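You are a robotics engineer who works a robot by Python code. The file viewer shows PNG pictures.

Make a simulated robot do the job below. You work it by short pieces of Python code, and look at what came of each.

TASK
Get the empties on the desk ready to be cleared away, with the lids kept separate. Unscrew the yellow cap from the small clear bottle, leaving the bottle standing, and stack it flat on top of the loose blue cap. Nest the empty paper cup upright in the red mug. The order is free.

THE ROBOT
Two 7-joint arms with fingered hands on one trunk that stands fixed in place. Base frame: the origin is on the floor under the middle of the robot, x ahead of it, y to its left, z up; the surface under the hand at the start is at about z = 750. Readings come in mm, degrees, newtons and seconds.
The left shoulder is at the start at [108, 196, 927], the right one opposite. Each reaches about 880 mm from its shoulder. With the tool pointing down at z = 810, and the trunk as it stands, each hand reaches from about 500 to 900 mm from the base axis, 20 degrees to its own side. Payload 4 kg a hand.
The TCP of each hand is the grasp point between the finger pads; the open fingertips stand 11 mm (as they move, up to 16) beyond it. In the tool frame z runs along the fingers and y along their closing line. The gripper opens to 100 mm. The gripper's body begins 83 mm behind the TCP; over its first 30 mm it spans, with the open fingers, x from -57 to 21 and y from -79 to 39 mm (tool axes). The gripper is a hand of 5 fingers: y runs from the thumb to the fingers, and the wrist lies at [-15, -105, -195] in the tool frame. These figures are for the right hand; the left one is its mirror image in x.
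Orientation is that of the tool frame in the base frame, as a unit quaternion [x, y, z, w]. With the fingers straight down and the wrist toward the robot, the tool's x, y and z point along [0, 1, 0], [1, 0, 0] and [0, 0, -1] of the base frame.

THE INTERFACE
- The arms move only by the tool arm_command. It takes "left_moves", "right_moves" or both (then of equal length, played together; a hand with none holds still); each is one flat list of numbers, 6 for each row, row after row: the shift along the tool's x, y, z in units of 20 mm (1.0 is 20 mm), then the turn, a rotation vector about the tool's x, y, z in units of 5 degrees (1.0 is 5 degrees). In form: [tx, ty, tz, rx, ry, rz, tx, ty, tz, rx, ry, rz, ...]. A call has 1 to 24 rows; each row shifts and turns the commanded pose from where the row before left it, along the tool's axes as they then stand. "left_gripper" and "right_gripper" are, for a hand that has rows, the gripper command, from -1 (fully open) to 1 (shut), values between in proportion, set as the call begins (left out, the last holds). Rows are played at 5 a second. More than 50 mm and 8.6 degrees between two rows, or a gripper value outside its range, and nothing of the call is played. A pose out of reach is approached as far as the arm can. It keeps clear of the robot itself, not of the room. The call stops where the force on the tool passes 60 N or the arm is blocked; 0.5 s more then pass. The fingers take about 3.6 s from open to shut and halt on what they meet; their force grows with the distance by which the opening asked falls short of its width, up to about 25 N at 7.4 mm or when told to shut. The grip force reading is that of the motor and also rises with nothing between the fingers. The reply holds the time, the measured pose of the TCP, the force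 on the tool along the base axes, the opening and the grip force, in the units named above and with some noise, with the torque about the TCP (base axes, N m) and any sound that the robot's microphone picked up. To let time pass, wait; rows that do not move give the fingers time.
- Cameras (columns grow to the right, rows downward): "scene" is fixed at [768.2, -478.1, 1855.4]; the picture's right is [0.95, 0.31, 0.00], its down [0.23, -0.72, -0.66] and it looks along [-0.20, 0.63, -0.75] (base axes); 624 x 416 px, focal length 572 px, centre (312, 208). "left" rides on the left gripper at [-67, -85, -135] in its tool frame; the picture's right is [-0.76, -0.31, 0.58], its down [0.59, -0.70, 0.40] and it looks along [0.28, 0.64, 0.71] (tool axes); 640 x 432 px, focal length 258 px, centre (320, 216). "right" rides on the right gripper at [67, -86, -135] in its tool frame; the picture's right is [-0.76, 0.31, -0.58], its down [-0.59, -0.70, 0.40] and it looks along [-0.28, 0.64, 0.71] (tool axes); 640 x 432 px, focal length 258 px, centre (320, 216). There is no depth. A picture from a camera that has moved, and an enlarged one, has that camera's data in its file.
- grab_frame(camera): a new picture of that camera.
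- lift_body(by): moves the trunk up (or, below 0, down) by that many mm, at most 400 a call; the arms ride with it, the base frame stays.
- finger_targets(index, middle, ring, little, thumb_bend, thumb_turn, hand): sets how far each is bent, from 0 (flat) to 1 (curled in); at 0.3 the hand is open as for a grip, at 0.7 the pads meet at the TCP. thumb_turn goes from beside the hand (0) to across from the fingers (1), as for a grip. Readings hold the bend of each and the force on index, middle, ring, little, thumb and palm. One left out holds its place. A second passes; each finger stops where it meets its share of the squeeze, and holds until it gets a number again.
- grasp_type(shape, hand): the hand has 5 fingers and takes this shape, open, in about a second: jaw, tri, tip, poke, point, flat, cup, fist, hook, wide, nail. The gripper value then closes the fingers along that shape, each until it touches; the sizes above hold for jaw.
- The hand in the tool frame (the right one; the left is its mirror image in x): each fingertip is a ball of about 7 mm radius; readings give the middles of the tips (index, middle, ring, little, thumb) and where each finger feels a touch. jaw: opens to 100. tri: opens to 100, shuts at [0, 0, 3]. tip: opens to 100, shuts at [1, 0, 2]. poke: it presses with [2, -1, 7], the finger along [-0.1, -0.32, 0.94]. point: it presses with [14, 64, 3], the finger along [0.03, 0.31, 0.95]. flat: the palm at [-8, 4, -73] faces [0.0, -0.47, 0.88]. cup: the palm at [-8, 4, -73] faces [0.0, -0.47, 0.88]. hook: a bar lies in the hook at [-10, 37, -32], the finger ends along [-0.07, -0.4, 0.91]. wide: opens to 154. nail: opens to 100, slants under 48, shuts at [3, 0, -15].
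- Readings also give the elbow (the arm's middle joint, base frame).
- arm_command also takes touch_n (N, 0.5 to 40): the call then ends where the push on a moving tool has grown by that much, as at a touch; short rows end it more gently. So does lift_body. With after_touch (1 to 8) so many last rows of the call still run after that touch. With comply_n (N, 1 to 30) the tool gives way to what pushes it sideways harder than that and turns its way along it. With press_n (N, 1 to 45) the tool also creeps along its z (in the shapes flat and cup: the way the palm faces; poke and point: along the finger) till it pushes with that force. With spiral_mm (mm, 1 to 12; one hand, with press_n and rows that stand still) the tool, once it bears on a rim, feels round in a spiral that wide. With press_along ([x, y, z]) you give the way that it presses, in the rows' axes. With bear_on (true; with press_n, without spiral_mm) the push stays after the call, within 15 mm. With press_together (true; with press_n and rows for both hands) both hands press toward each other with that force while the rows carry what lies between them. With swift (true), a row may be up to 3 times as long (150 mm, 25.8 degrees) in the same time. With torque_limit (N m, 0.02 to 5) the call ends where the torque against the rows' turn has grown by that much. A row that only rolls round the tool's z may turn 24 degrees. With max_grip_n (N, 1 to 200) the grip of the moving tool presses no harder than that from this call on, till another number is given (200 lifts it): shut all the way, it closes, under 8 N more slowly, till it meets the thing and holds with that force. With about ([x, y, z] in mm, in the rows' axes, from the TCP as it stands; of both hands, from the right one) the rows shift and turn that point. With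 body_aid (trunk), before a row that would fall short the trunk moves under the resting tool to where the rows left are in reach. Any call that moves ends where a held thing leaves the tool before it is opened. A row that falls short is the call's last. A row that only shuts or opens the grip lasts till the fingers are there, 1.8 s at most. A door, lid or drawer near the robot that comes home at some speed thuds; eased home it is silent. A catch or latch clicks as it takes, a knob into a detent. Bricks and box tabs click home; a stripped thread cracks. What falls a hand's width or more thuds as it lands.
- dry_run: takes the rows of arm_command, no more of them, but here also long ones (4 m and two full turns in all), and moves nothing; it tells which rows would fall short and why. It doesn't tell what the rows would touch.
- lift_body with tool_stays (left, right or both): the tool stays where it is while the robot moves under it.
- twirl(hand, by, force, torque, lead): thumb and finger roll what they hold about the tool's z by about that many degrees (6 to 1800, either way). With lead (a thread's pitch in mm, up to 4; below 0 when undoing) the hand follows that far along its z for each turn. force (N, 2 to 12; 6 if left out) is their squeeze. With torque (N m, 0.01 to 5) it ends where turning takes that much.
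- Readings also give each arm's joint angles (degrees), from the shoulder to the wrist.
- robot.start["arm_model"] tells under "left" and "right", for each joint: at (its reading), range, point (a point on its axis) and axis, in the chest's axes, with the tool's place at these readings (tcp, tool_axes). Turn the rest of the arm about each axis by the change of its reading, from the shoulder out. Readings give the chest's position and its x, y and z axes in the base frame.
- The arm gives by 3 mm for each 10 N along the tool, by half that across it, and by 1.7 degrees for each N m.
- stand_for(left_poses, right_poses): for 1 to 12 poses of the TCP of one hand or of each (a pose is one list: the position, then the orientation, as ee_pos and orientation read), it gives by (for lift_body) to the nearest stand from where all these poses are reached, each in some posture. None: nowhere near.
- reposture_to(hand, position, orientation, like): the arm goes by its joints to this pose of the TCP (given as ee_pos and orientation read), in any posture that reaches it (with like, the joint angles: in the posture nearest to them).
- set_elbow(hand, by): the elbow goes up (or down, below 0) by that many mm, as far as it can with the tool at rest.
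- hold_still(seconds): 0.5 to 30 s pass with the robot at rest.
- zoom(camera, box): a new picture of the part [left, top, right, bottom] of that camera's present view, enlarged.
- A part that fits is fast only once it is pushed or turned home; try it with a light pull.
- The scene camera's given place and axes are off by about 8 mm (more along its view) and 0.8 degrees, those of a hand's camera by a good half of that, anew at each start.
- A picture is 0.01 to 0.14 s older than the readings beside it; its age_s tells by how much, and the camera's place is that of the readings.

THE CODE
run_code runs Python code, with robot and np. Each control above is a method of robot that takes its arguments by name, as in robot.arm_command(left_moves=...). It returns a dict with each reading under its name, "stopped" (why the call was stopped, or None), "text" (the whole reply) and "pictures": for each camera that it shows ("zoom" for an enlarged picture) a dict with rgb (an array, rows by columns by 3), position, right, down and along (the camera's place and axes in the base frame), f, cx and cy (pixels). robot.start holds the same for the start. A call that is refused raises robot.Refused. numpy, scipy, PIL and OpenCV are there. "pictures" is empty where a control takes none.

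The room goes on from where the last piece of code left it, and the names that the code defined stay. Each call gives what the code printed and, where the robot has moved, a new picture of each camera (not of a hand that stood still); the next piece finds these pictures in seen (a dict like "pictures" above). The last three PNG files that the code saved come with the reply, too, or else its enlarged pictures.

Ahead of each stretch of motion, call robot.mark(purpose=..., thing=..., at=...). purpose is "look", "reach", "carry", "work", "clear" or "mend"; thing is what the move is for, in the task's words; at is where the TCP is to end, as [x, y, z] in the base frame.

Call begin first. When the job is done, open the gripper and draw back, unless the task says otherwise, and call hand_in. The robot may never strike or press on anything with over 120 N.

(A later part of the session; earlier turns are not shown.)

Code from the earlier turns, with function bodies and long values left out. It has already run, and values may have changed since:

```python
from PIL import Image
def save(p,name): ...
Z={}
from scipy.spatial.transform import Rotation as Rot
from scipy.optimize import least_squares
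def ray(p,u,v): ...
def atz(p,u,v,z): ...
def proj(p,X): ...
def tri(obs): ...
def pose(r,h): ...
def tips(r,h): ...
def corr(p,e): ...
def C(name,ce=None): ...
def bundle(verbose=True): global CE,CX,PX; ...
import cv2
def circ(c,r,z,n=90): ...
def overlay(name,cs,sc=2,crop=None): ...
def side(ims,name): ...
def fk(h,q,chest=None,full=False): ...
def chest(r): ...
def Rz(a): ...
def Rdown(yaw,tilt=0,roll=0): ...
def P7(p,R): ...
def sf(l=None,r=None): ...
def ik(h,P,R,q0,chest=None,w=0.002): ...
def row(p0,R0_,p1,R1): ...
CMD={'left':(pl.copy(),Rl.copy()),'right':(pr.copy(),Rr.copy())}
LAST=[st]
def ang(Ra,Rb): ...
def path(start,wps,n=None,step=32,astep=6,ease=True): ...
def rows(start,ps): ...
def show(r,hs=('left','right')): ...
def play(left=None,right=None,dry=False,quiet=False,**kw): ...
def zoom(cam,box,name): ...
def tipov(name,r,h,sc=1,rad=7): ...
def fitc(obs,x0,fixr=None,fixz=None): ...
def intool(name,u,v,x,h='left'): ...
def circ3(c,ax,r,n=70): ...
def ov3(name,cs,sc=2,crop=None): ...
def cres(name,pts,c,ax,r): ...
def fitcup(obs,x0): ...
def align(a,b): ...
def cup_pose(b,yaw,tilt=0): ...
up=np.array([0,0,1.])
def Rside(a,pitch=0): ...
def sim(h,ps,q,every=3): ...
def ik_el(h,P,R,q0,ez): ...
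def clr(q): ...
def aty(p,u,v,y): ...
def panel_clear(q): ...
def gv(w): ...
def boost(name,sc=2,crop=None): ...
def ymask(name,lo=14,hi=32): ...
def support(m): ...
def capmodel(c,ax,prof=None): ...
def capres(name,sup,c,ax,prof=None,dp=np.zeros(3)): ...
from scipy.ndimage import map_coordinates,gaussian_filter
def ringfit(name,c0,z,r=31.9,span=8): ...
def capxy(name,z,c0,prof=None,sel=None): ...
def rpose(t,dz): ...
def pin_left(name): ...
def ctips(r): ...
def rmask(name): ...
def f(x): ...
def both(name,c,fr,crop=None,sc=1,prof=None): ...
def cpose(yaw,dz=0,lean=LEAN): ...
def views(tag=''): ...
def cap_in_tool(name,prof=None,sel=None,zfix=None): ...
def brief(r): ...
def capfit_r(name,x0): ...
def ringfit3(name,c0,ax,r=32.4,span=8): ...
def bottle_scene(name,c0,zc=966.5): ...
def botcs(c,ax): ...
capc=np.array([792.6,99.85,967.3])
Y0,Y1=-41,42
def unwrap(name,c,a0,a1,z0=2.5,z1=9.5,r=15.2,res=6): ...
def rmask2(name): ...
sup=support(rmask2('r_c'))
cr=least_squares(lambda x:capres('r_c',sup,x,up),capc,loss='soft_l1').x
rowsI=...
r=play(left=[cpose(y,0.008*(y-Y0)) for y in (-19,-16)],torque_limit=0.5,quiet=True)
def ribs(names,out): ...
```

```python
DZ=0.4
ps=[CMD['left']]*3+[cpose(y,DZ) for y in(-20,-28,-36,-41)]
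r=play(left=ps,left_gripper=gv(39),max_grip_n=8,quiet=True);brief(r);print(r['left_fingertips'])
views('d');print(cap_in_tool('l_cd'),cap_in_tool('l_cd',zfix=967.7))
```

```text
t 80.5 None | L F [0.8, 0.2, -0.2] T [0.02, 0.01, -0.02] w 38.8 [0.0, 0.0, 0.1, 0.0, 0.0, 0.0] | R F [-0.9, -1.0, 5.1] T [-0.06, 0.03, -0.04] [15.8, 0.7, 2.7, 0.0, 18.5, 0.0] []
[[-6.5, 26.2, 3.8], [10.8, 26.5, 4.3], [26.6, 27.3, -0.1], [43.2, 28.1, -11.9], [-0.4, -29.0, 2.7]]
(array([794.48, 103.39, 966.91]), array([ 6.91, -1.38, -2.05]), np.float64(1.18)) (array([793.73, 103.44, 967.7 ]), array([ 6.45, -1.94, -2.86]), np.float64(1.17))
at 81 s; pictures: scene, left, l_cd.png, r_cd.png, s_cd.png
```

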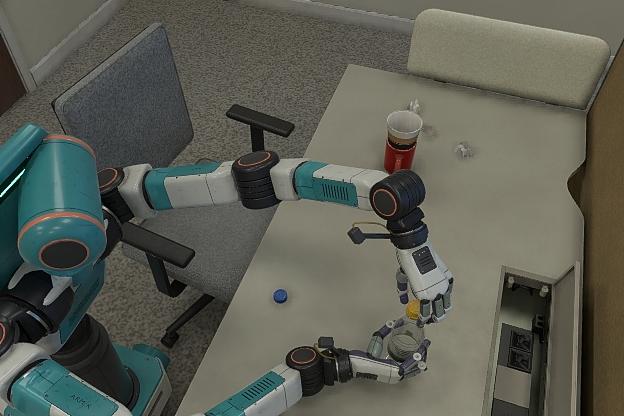

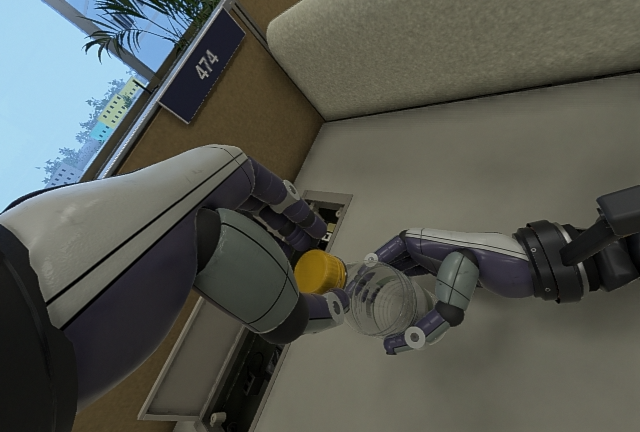

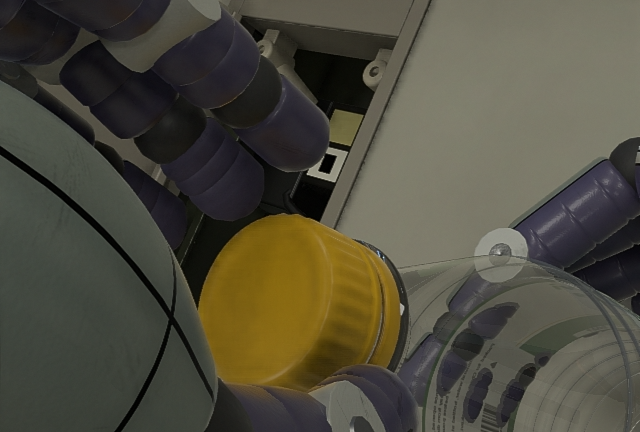

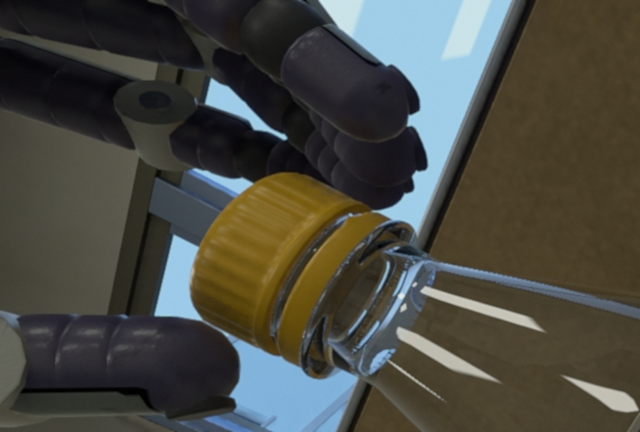

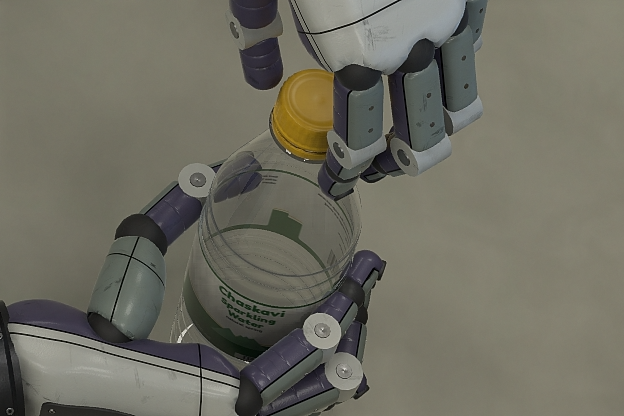

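```python
capc=np.array([793.1,103.2,967.3]);CT=np.array([1.6,-1.2,3.2]);PITCH=2.8
def grip(w=23.0,first=None):
    r=play(left=(first or [])+[cpose(Y0,DZ)]*3,left_gripper=gv(w),max_grip_n=8,quiet=True);brief(r);print('   ',r['left_fingertips'],r.get('left_touch'));return r
def stroke():
    global DZ
    w=np.array([.5]+[1]*10+[.5]);ys=Y0+(Y1-Y0)*np.cumsum(w)/w.sum()
    r=play(left=[cpose(y,DZ+PITCH*(y-Y0)/360) for y in ys],torque_limit=0.3,quiet=True);DZ+=PITCH*(Y1-Y0)/360
    brief(r);print('   ',r['left_fingertips'],r.get('left_touch'),np.array(r['left_ee_pos'])-CMD['left'][0]);return r
r=grip()
if r['left_finger forces'][4]>2.5 and abs(r['left_fingertips'][4][0])<3:
    r=stroke()
views('e')
```

```text
t 81.6 None | L F [-1.9, 0.7, -0.7] T [0.02, -0.03, -0.01] w 28.3 [0.2, 1.9, 0.1, 0.1, 3.3, 0.0] | R F [1.2, -2.2, 5.6] T [-0.02, 0.04, 0.0] [16.7, 0.8, 2.5, 0.1, 17.7, 0.0] []
    [[-5.5, 20.4, 3.1], [10.9, 19.7, 4.2], [26.6, 17.1, -0.5], [43.2, 18.8, -11.8], [-0.4, -21.5, 2.8]] [None, [9.3, 14.6, 2.4], None, None, [2.0, -14.1, 3.0]]
t 84.7 None | L F [-2.9, 1.9, 0.3] T [-0.01, 0.02, -0.06] w 24.5 [2.3, 0.1, 0.0, 0.0, 4.9, 0.1] | R F [3.2, -2.2, 4.2] T [0.19, 0.23, 0.12] [18.9, 1.1, 2.5, 0.0, 17.9, 0.0] []
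    [[-6.6, 18.1, 3.2], [10.9, 15.1, 3.6], [27.1, 14.8, -0.5], [42.3, 17.6, -11.8], [-0.2, -17.9, 2.2]] [[-6.4, 13.9, 2.3], None, None, None, [-3.2, -13.2, 2.9]] [-2.86  0.18 -0.49]
at 85 s; pictures: scene, left, l_ce.png, r_ce.png, s_ce.png
```

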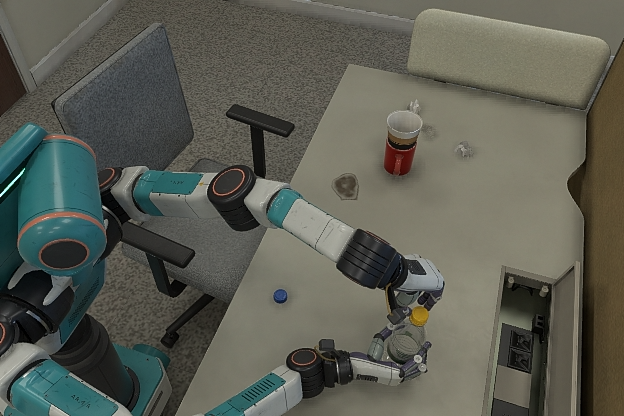

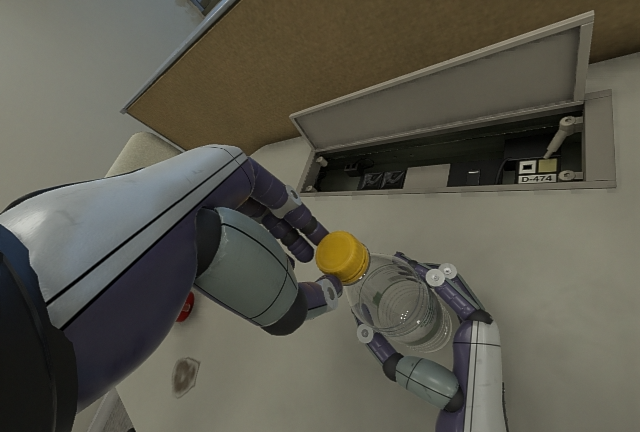

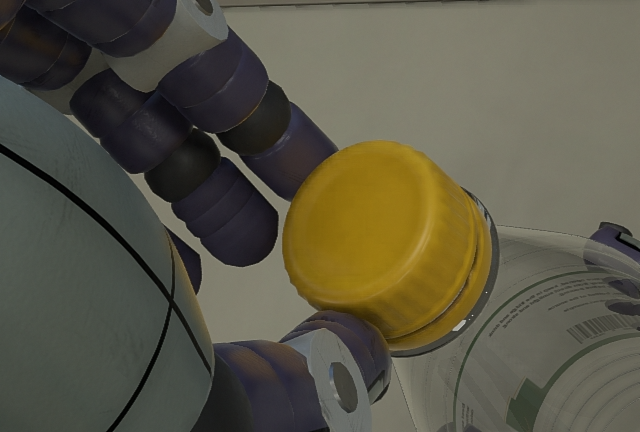

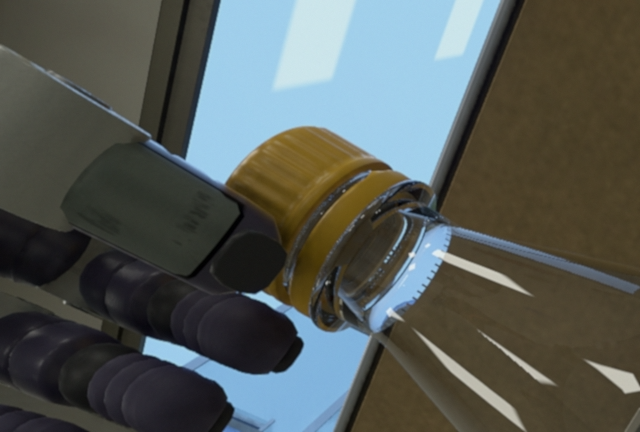

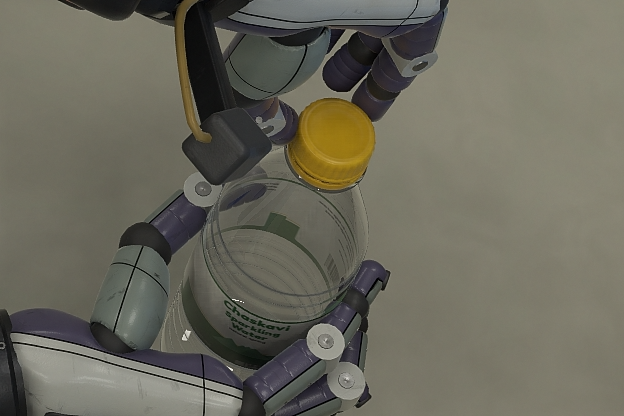

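```python
print(cap_in_tool('l_ce'),cap_in_tool('l_ce',zfix=968))
def frm(r): return {'left_ee_pos':CMD['left'][0],'left_orientation':Rot.from_matrix(CMD['left'][1]).as_quat(),'left_fingertips':r['left_fingertips']}
print(bottle_scene('s_ce',[795,100],967))
show(r,['left'])
side([tipov('s_ce',frm(r),'left',3)[50:650,600:1400]],'o8.png')
r=play(left=[CMD['left']]*3,left_gripper=gv(44),quiet=True);brief(r)
views('f');print(cap_in_tool('l_cf'),cap_in_tool('l_cf',zfix=968));print(bottle_scene('s_cf',[795,100],967))
side([boost(n,2,[170,120,470,400]) for n in('r_c','r_cd','r_cf')],'o9.png')
```

```text
(array([803.47,  91.68, 968.91]), array([-13.9 ,  -0.92,  -3.35]), np.float64(0.37)) (array([803.71,  92.39, 968.  ]), array([-13.53,  -0.31,  -2.42]), np.float64(0.38))
(array([800.73,  93.28]), array([792.27,  96.58,  32.46]), array([ 0.08, -0.03,  1.  ]), array([783.56,  99.64, 751.38]))
t 84.7 stopped None chest [90.3, 0.4, 931.2]
left pos [792.1 102.9 965.1] err [-2.86  0.18 -0.49] aerr [-0.36  0.02 -0.06] F [-2.9, 1.9, 0.3] T [-0.01, 0.02, -0.06] w 24.5 gf 4.9 [2.3, 0.1, 0.0, 0.0, 4.9, 0.1]
   q [130.3, 1.2, -95.2, 31.6, 68.8, -93.0, 67.0] elbow [427.1, 173.8, 1054.6] bend [0.63, 0.64, 0.65, 0.65, 0.61, 1.0]
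   tips [[-6.6, 18.1, 3.2], [10.9, 15.1, 3.6], [27.1, 14.8, -0.5], [42.3, 17.6, -11.8], [-0.2, -17.9, 2.2]]
  >> left joints allow a turn about the tool's z of [90.0, 0.0]
t 86.6 None | L F [-0.3, 0.7, 0.8] T [-0.02, -0.03, 0.03] w 42.6 [0.0, 0.0, 0.0, 0.0, 0.1, 0.1] | R F [-1.8, 0.5, 4.9] T [0.06, 0.07, 0.03] [15.6, 0.9, 2.7, 0.0, 20.8, 0.0] []
(array([796.99,  99.39, 969.51]), array([-3.83, -0.54, -3.94]), np.float64(0.28)) (array([797.27, 100.67, 968.  ]), array([-3.07,  0.44, -2.39]), np.float64(0.28))
(array([794.16, 101.13]), array([789.01, 100.47,  32.42]), array([0.05, 0.01, 1.  ]), array([783.79,  99.34, 751.13]))
at 87 s; pictures: scene, right, left, r_cf.png, s_cf.png, o9.png
```

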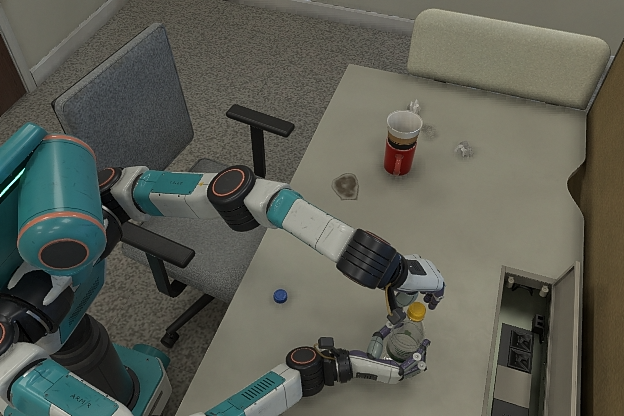

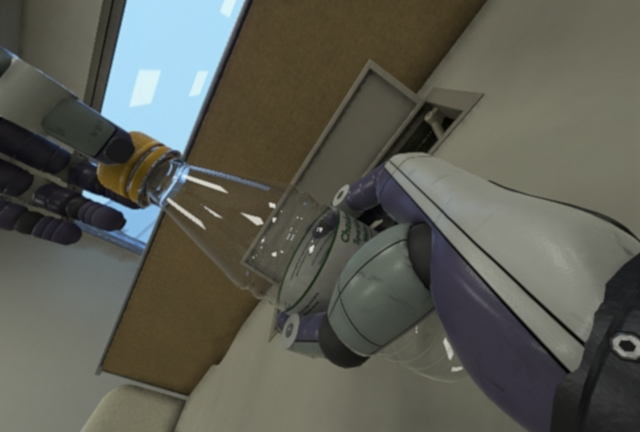

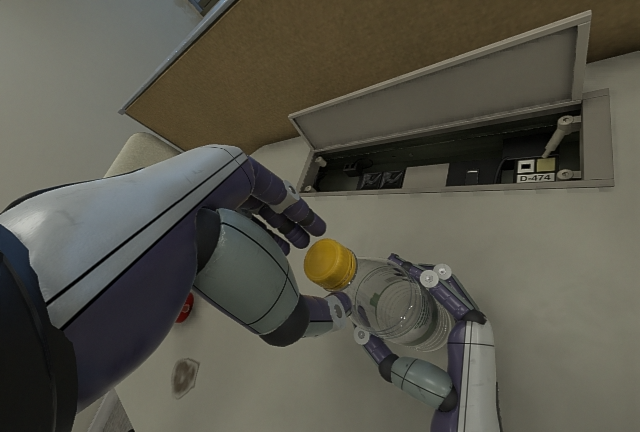

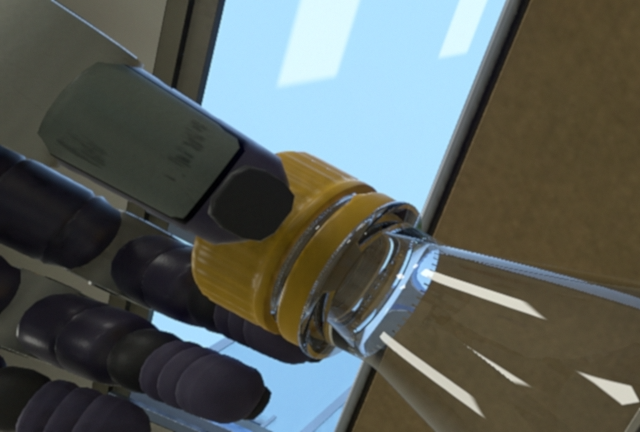

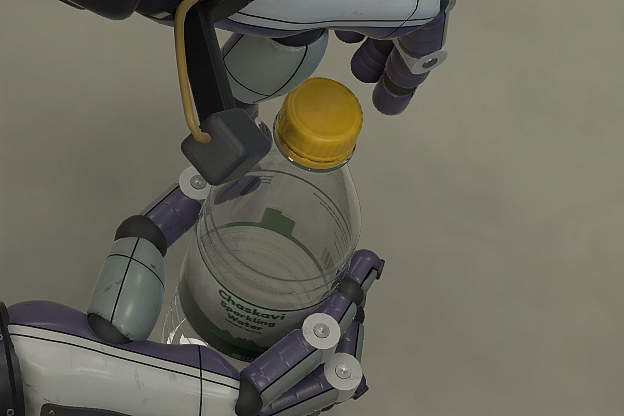

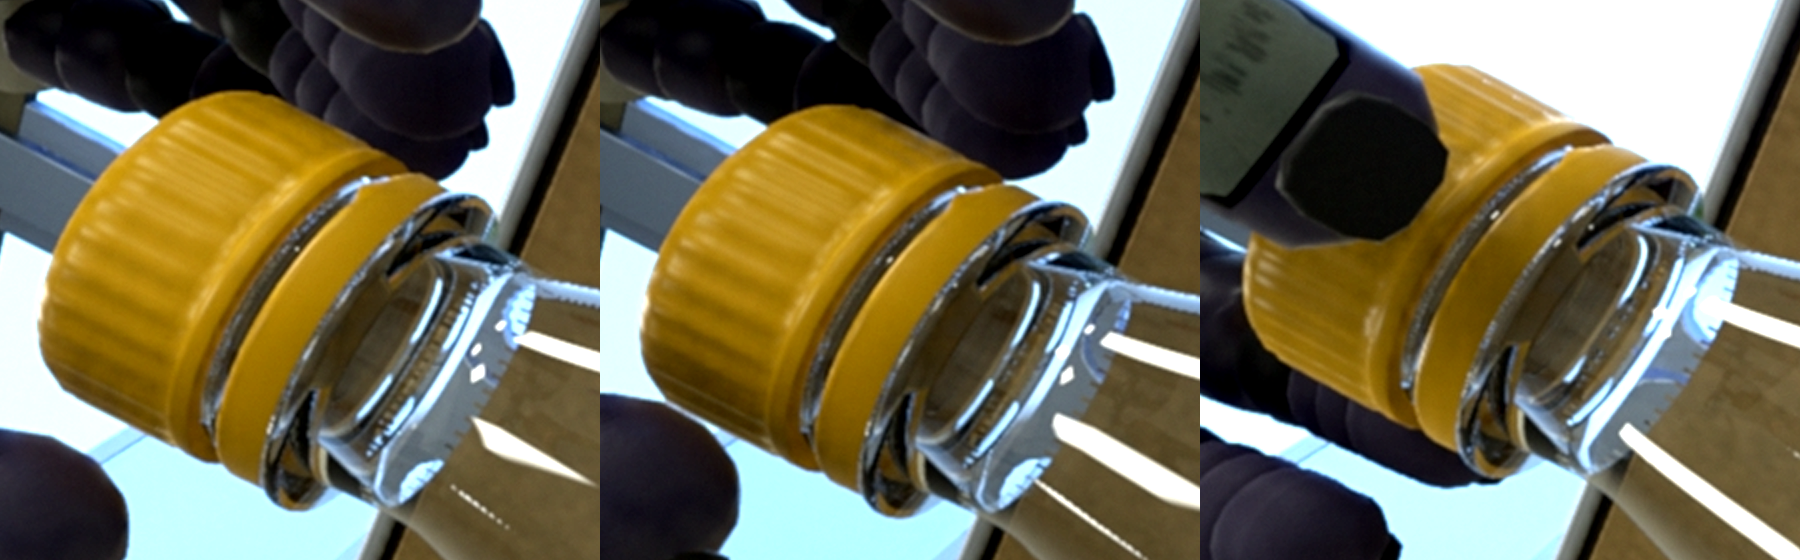

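View /workdir/runs/start0/o8.png

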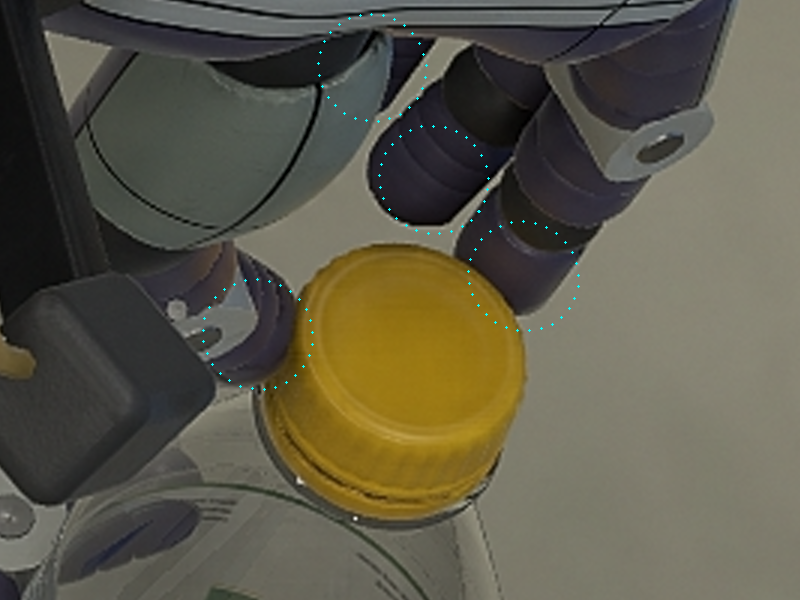

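```python
def topview(name,c0,N=260,R=16):
    sup=support(ymask(name));c=least_squares(lambda x:capres(name,sup,x,up),c0,loss='cauchy',f_scale=.3).x
    g=np.linspace(-R,R,N);Yg,Xg=np.meshgrid(-g,-g);X=np.stack([c[0]+Xg,c[1]+Yg,np.full_like(Xg,c[2])],-1)
    uv=proj(C(name),X);im=np.asarray(Z[name]['rgb']).astype(float);im=im[...,0]+im[...,1]
    s=map_coordinates(im,[uv[...,1],uv[...,0]],order=1);m=(np.hypot(Xg,Yg)<10.5).astype(float)
    A=np.stack([np.ones_like(Xg),Xg,Yg,Xg**2,Yg**2,Xg*Yg],-1);k=np.linalg.lstsq(A[m>0],s[m>0],rcond=None)[0]
    d=gaussian_filter(s-A@k,2.0);return np.repeat(np.clip(128+d*22,0,255).astype(np.uint8)[...,None],3,2)
side([topview(n,[793,103,967]) for n in('l_cap6','l_e','l_f','l_c','l_cd','l_ce','l_cf')],'p1.png')
```

```text
at 87 s; pictures: p1.png
```

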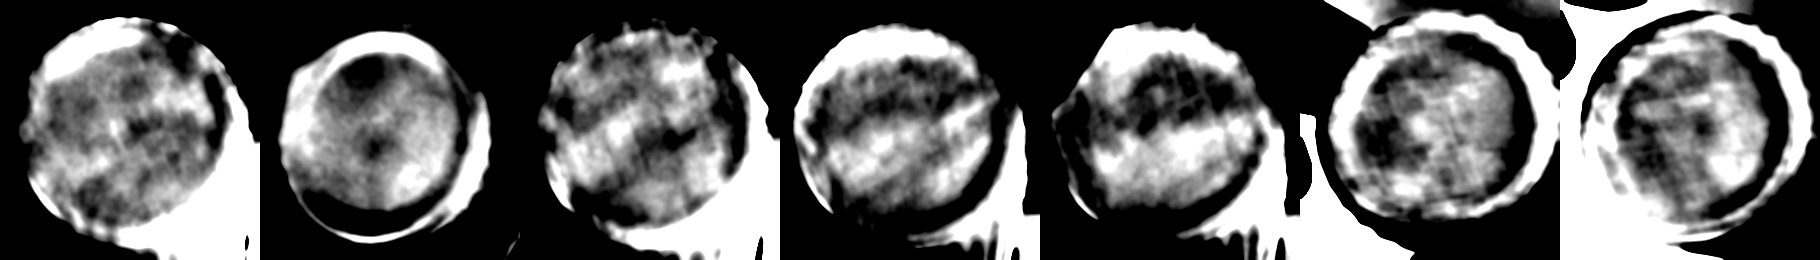

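```python
zoom('right',[85,128,192,218],'r_g')
def sideview(name,c0,ax):
    sup=support(rmask2(name));c=least_squares(lambda x:capres(name,sup,x,ax),c0,loss='cauchy',f_scale=.3).x
    p=C(name);v=p['position']-c;a0=np.arctan2(v[1],v[0]);Rt=align(up,ax)
    A,D=np.meshgrid(a0+np.radians(np.linspace(-50,50,240)),np.arange(-2,22,0.04))
    X=c+np.stack([15.5*np.cos(A),15.5*np.sin(A),-D],-1)@Rt.T;uv=proj(p,X);im=np.asarray(p['rgb']).astype(float)
    o=np.stack([map_coordinates(im[...,k],[uv[...,1],uv[...,0]],order=1) for k in range(3)],-1)
    y=(o[:,60:110,0]-o[:,60:110,2]).mean(1);th=(np.percentile(y,85)+15)/2;ed=np.nonzero(np.diff((y>th).astype(int)))[0]*0.04-2
    print(name,ed,ed[-1]-ed[-3] if len(ed)>=3 else None);return np.clip(o*1.6,0,255).astype(np.uint8)
nz=lambda v:np.array(v)/np.linalg.norm(v)
side([sideview('r_cap5',[825,100,967],nz([-.023,.012,1])),sideview('r_cap6',[793,105,967],up),sideview('r_f',capc,up),sideview('r_c',capc,up),sideview('r_cd',capc,nz([0,.03,1])),sideview('r_g',capc,nz([.05,.01,1]))],'p2.png')
```

```text
r_cap5 [ 0.8  13.6  15.24 19.28] 5.6800000000000015
r_cap6 [ 0.8  13.92 15.64 19.84] 5.92
r_f [ 1.16 14.48 16.16 20.4 ] 5.920000000000002
r_c [ 1.12 14.56 16.28 20.52] 5.960000000000001
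r_cd [ 0.92 15.12 16.88 21.32] 6.199999999999999
r_g [ 8.44 14.68 16.2  20.24] 5.560000000000002
at 87 s; pictures: r_g.png, p2.png
```

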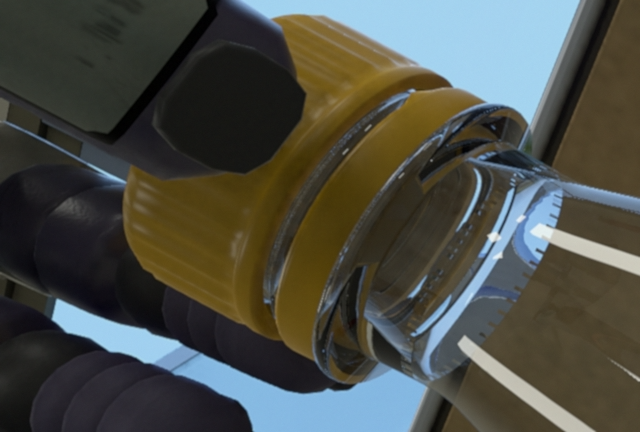

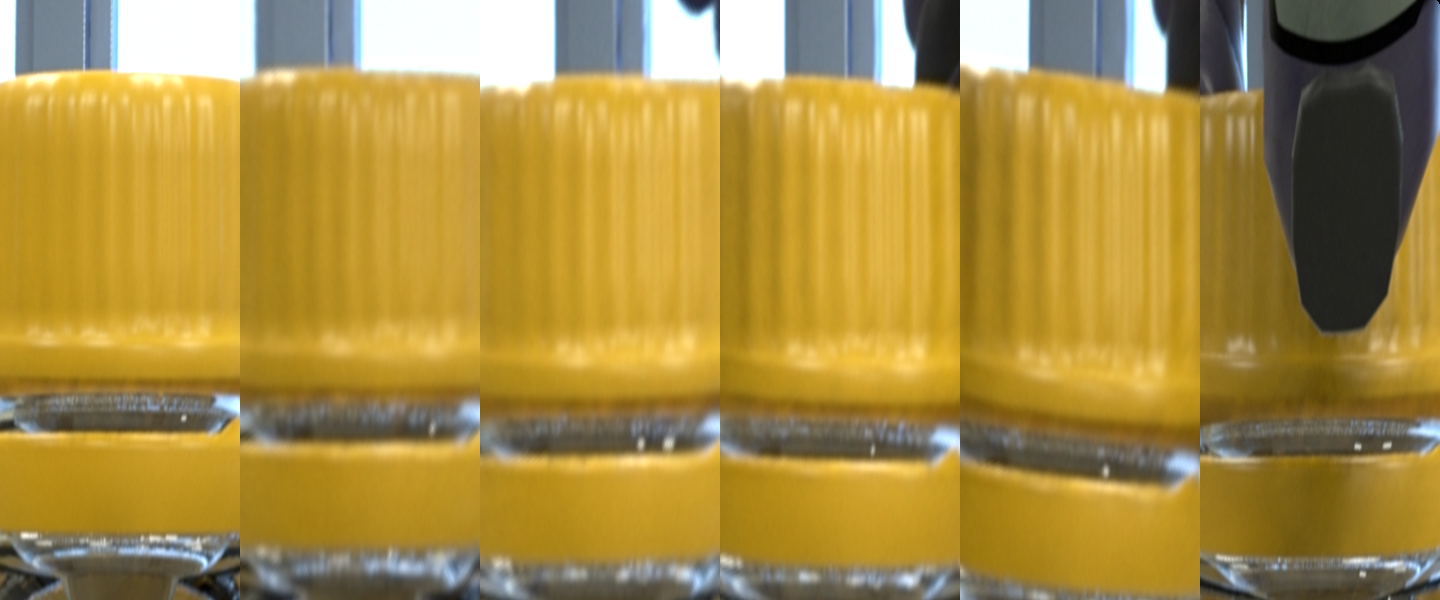

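```python
def unw(name,c,ax,rad,d0,d1,a0,a1,res=4,h=60,hp=True):
    p=C(name);Rt=align(up,ax);A,D=np.meshgrid(np.radians(np.arange(a0,a1,1/res)),np.linspace(d0,d1,h))
    X=c+np.stack([rad*np.cos(A),rad*np.sin(A),-D],-1)@Rt.T;uv=proj(p,X);im=np.asarray(p['rgb']).astype(float).sum(2)
    return map_coordinates(im,[uv[...,1],uv[...,0]],order=1)
I=[];L=[]
for n,ax in(('l_cap6',up),('l_f',up),('l_c',up),('l_cd',nz([0,.03,1])),('l_ce',nz([.08,-.03,1])),('l_cf',nz([.05,.01,1]))):
    sup=support(ymask(n));c=least_squares(lambda x:list(capres(n,sup,x,ax))+[.3*(x[2]-968)],cap_in_tool(n)[0] if n=='l_cf' else [795,100,968],loss='soft_l1',f_scale=.3).x
    c=least_squares(lambda x:list(capres(n,sup,x,ax))+[.3*(x[2]-968)],c,loss='cauchy',f_scale=.2).x
    s=unw(n,c,ax,15.2,3,9.5,130,330);sh=s-gaussian_filter(s,(2,20));I+=[np.clip(128+sh*8,0,255),np.zeros((3,800))]
    v=C(n)['position']-c;a0=np.degrees(np.arctan2(v[1],v[0]))%360;A=np.arange(130,330,.25);w=np.exp(-((A-a0-8)/24)**2);pr_=sh.mean(0)*w
    amp={k:(pr_*np.exp(1j*k*np.radians(A))).sum() for k in range(26,46)};kb=max(amp,key=lambda k:abs(amp[k]))
    print(n,c,round(a0),kb,[(k,round(np.degrees(np.angle(amp[k]))/k%(360/k),1)) for k in(30,32,36,40)])
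    s=unw(n,c,ax,32.3,103,153,-60,140,h=90);L+=[np.clip((s-100)*1.3,0,255),np.zeros((3,800))]
Image.fromarray(np.vstack(I+L).astype(np.uint8)).resize((1400,1650)).save('p3.png')
```

```text
l_cap6 [792.86 104.6  967.07] 181 32 [(30, np.float64(5.4)), (32, np.float64(6.3)), (36, np.float64(7.6)), (40, np.float64(0.2))]
l_f [792.03  99.9  968.25] 178 31 [(30, np.float64(6.7)), (32, np.float64(7.5)), (36, np.float64(8.2)), (40, np.float64(7.7))]
l_c [792.43 100.35 968.03] 177 32 [(30, np.float64(7.0)), (32, np.float64(7.1)), (36, np.float64(7.1)), (40, np.float64(5.0))]
l_cd [794.35 103.89 967.18] 179 31 [(30, np.float64(6.5)), (32, np.float64(6.7)), (36, np.float64(6.8)), (40, np.float64(4.6))]
l_ce [804.3   91.86 968.47] 252 31 [(30, np.float64(5.5)), (32, np.float64(9.7)), (36, np.float64(6.5)), (40, np.float64(3.6))]
l_cf [797.72 100.64 968.49] 257 32 [(30, np.float64(4.8)), (32, np.float64(9.3)), (36, np.float64(6.8)), (40, np.float64(5.5))]
at 87 s; pictures: p3.png
```

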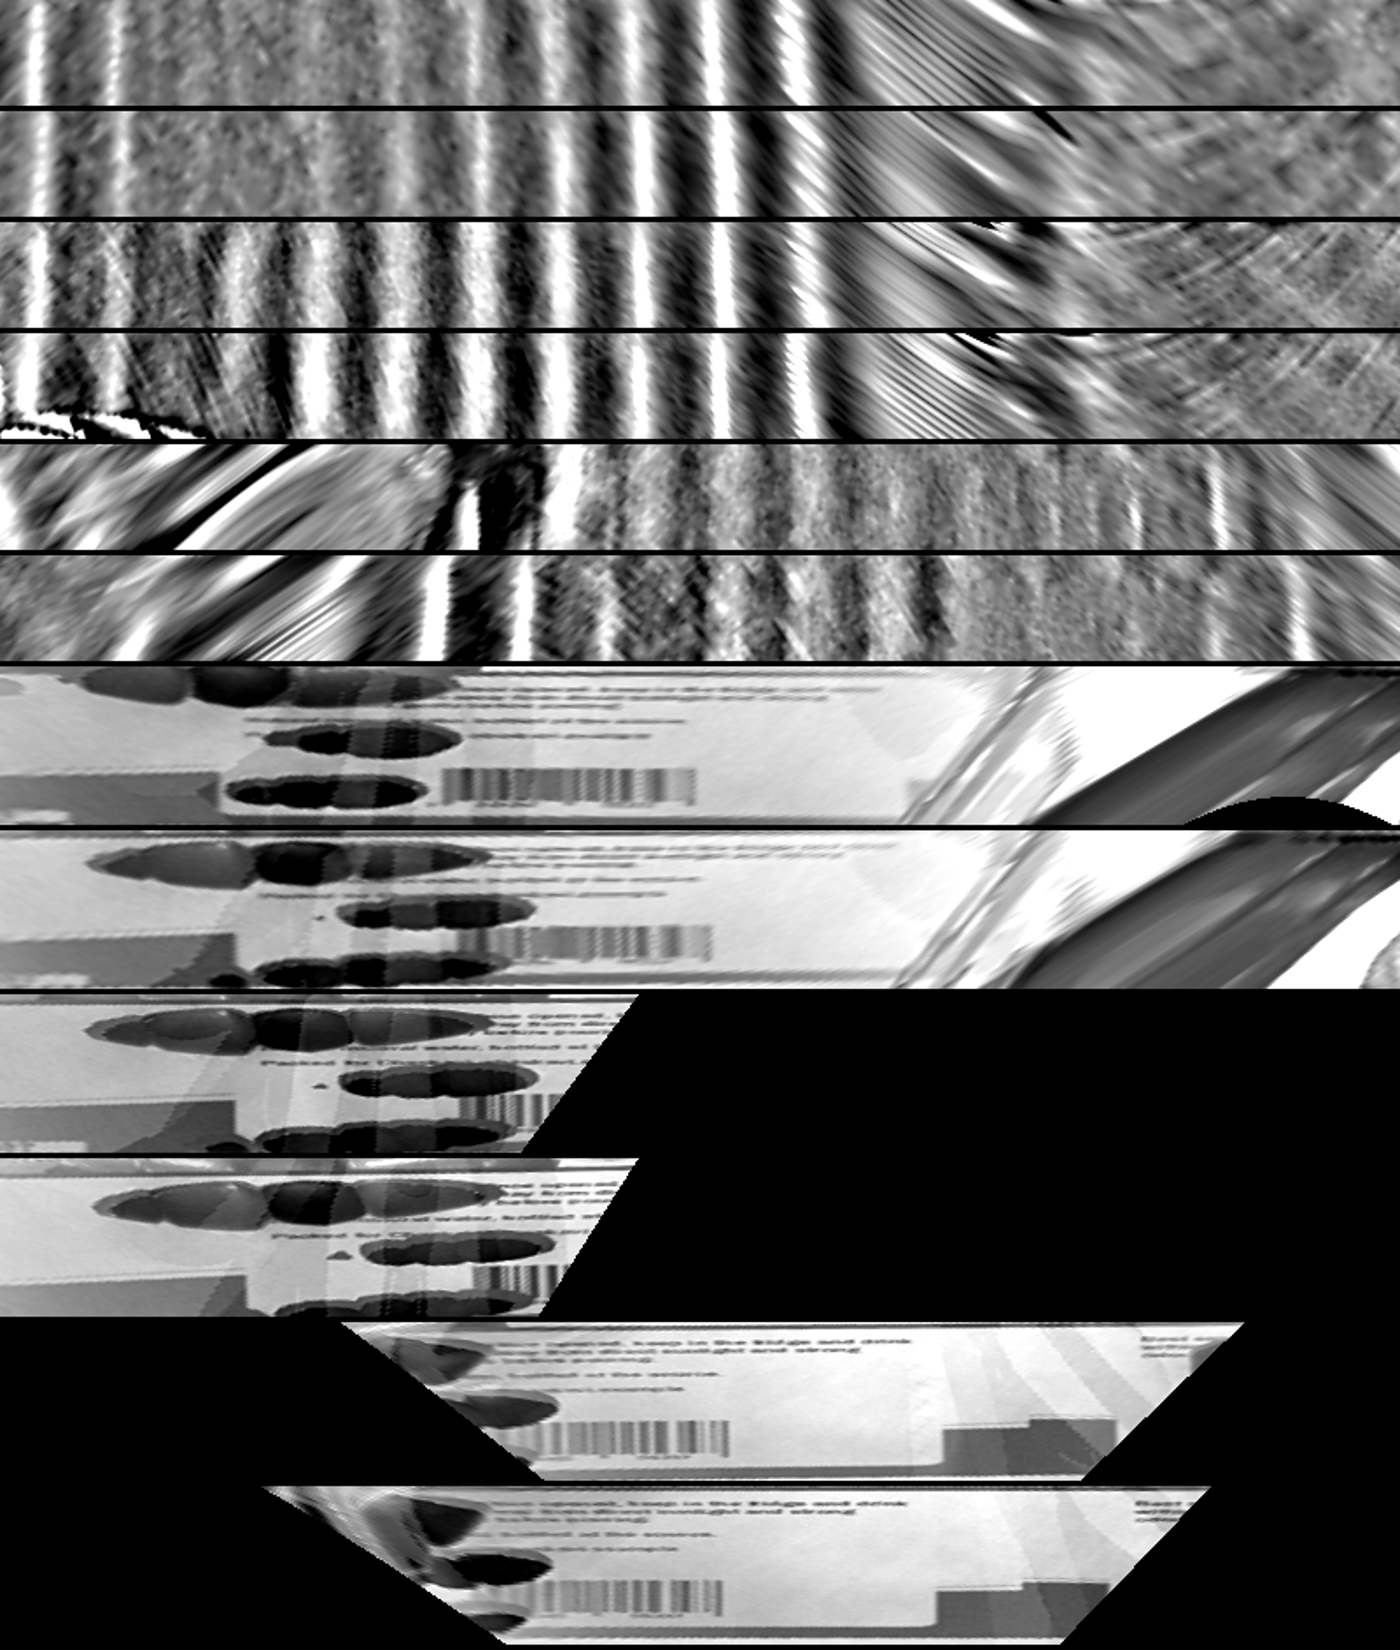

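```python
c,gq,ax,base=bottle_scene('s_cf',[795,100],967);piv=np.array([c[0]-1.5,c[1],962.]);Rstr=align(ax,up);pr0,Rr0=CMD['right']
def rp(t,dz):
    Rt=Rot.from_rotvec(Rot.from_matrix(Rstr).as_rotvec()*t).as_matrix();return piv+[-1.5*t,0,dz]+Rt@(pr0-piv),Rt@Rr0
psr=[rp(*a) for a in((0,2),(0.05,4.5),(.25,5),(.5,5),(.75,5),(.95,4.5),(1,3),(1,1.5),(1,0.3),(1,-.5),(1,-1),(1,-1))]
capc=np.array([795.0,101.0,967.3]);CT=np.array([5.4,-1.0,3.2]);DZ=0
pa=CMD['left'][0]-cpose(42)[0]
w=np.array([.5]+[1]*10+[.5]);ts=np.cumsum(w)/w.sum()
psl=[(cpose(42-83*t)[0]+pa*max(0,1-2*t),cpose(42-83*t)[1]) for t in ts]
robot.mark(purpose='mend',thing='yellow cap',at=[float(x) for x in psl[-1][0]])
r=play(left=psl,right=psr,left_gripper=gv(44));brief(r)
views('g');print(cap_in_tool('l_cg'),cap_in_tool('l_cg',zfix=967.5),ringfit3('s_cg',np.array([791,102,861.5]),up))
```

```text
t 90.2 stopped None chest [89.7, 0.5, 931.1]
left pos [789.9  98.5 963.2] err [-2.21  2.14 -1.34] aerr [-0.73  0.18 -0.09] F [0.0, -0.1, -0.5] T [0.01, 0.03, 0.0] w 42.6 gf 0.0 [0.0, 0.0, 0.1, 0.0, 0.1, 0.1]
   q [123.2, 15.1, -72.6, 34.9, 95.1, -77.4, -19.2] elbow [434.7, 256.1, 1027.7] bend [0.53, 0.53, 0.52, 0.52, 0.53, 1.0]
   tips [[-6.0, 29.6, 3.9], [11.4, 29.0, 3.8], [26.3, 29.6, 0.0], [41.9, 32.1, -12.2], [0.0, -30.1, 3.0]]
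right pos [803.4 116.5 849.4] err [-0.8  -0.65  1.16] aerr [ 0.05 -0.36 -0.14] F [-1.1, -0.3, 3.6] T [-0.02, -0.02, -0.03] w 47.3 gf 20.0 [17.0, 0.5, 1.9, 0.1, 19.9, 0.0]
   q [103.7, 15.8, -103.4, 75.6, 152.4, 38.2, 37.7] elbow [444.0, -262.1, 895.2] bend [0.52, 0.54, 0.53, 0.34, 0.5, 1.0]
   tips [[7.2, 29.2, 3.8], [-11.2, 26.8, 3.0], [-26.8, 29.1, 1.2], [-44.3, 52.2, -20.3], [1.4, -32.3, 2.8]]
  >> left joints allow a turn about the tool's z of [10.0, -90.0]
  >> right joints allow a turn about the tool's z of [10.0, -80.0]
t 90.2 None | L F [0.0, -0.1, -0.5] T [0.01, 0.03, 0.0] w 42.6 [0.0, 0.0, 0.1, 0.0, 0.1, 0.1] | R F [-1.1, -0.3, 3.6] T [-0.02, -0.02, -0.03] [17.0, 0.5, 1.9, 0.1, 19.9, 0.0] []
(array([794.34,  99.23, 969.91]), array([ 3.63,  0.04, -5.37]), np.float64(0.24)) (array([796.38,  99.14, 967.51]), array([ 4.9 ,  1.53, -2.9 ]), np.float64(0.25)) (array([792.71, 100.96,  32.29]), np.float64(-10.845446578908607))
at 90 s; pictures: scene, right, left, l_cg.png, r_cg.png, s_cg.png
```

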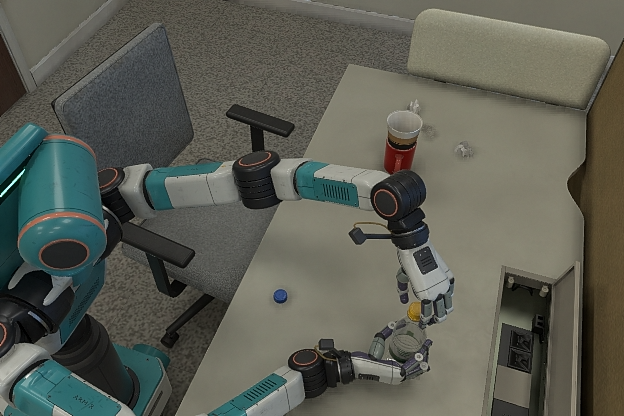

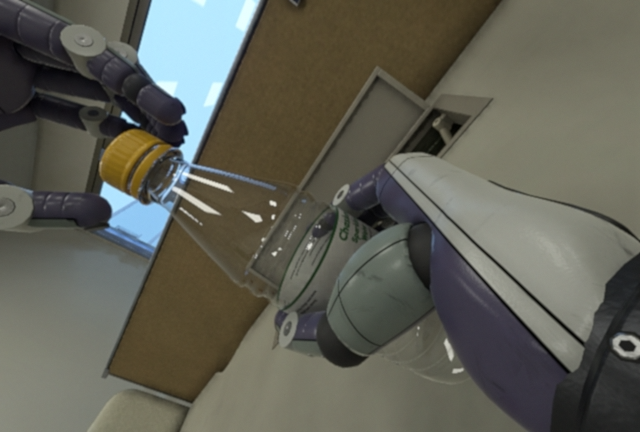

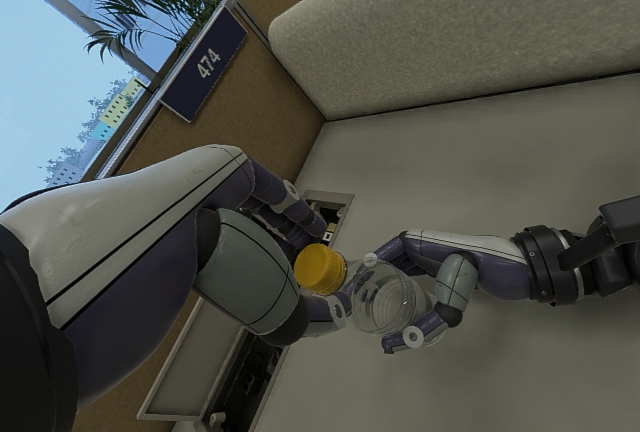

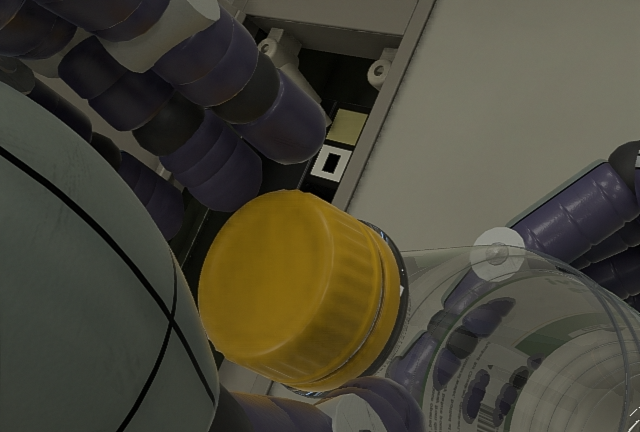

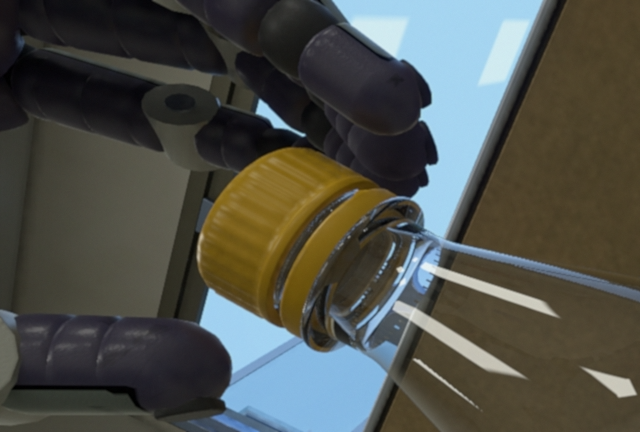

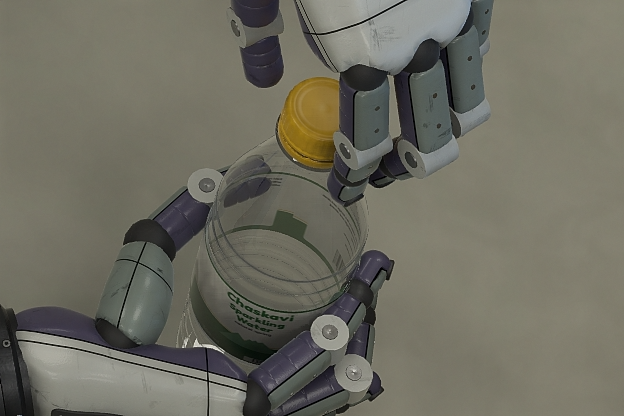

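```python
print(r.get('right_touch'))
capc=np.array([795.4,99.3,968.5])
r=play(left=[cpose(Y0)],max_grip_n=200,quiet=True)
r=robot.finger_targets(hand='left',middle=0.66,thumb_bend=0.635);LAST.append(r);brief(r);print(r['left_bend'],r['left_fingertips'],r.get('left_touch'),r['left_finger_force'])
views('h')
```

```text
[[8.1, 27.6, -15.1], [-10.9, 27.8, -9.5], [-27.0, 26.9, -11.7], None, [0.5, -31.2, -2.7]]
t 92.3 None | L F [-2.4, 0.8, 1.1] T [0.0, -0.04, -0.04] w 32.1 [0.1, 7.0, 0.0, 0.0, 8.3, 0.0] | R F [2.9, -1.2, 4.5] T [0.04, -0.04, 0.09] [18.4, 0.5, 2.9, 0.1, 19.1, 0.1] []
[0.53, 0.58, 0.52, 0.52, 0.62, 1.0] [[-6.0, 29.6, 3.9], [11.0, 20.0, 7.3], [26.3, 29.6, 0.0], [41.9, 32.1, -12.2], [-1.6, -17.9, 3.6]] [None, [9.7, 16.0, 5.9], None, None, [-0.6, -12.9, 4.1]] 7.3
at 92 s; pictures: scene, left, l_ch.png, r_ch.png, s_ch.png
```

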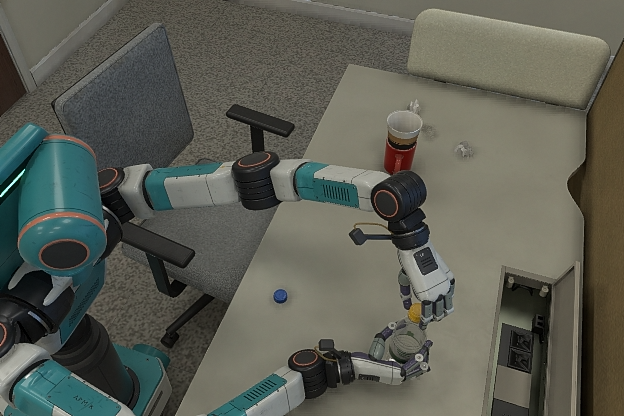

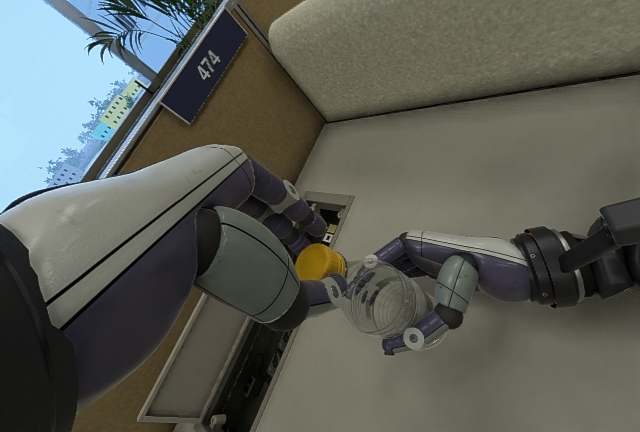

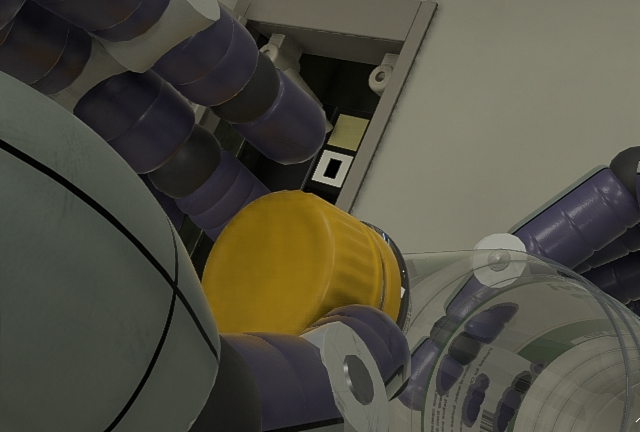

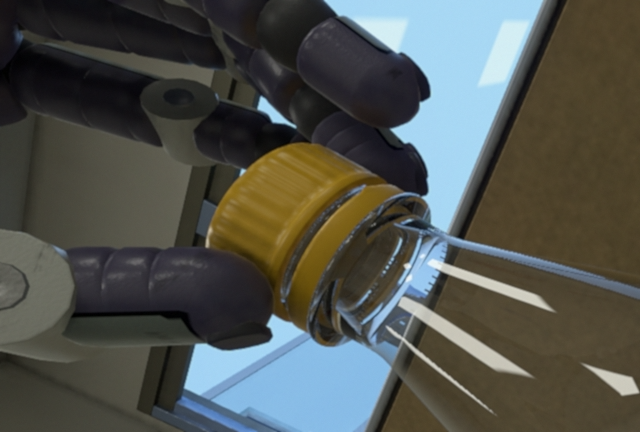

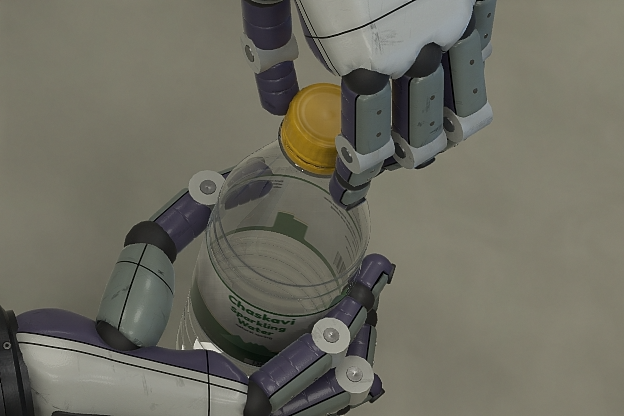

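```python
def fb(r): brief(r);print('   ',r['left_bend'],r['left_fingertips'],r.get('left_touch'),r['left_finger_force'])
r=robot.finger_targets(hand='left',middle=0.80,thumb_bend=0.645);LAST.append(r);fb(r)
views('h')
```

```text
t 93.2 None | L F [-2.0, 0.4, 2.7] T [-0.02, -0.05, 0.01] w 32.1 [0.1, 8.1, 0.1, 0.0, 10.3, 0.0] | R F [4.5, 1.1, 2.9] T [0.02, 0.06, 0.05] [19.4, 0.4, 1.9, 0.1, 19.5, 0.0] []
    [0.53, 0.57, 0.52, 0.52, 0.63, 1.0] [[-6.0, 29.6, 3.9], [11.8, 20.1, 8.4], [26.3, 29.6, 0.0], [41.9, 32.1, -12.2], [-1.6, -17.2, 3.7]] [None, [11.3, 15.5, 6.9], None, None, [0.2, -12.7, 4.0]] 9.3
at 93 s; pictures: scene, l_ch.png, r_ch.png, s_ch.png
```

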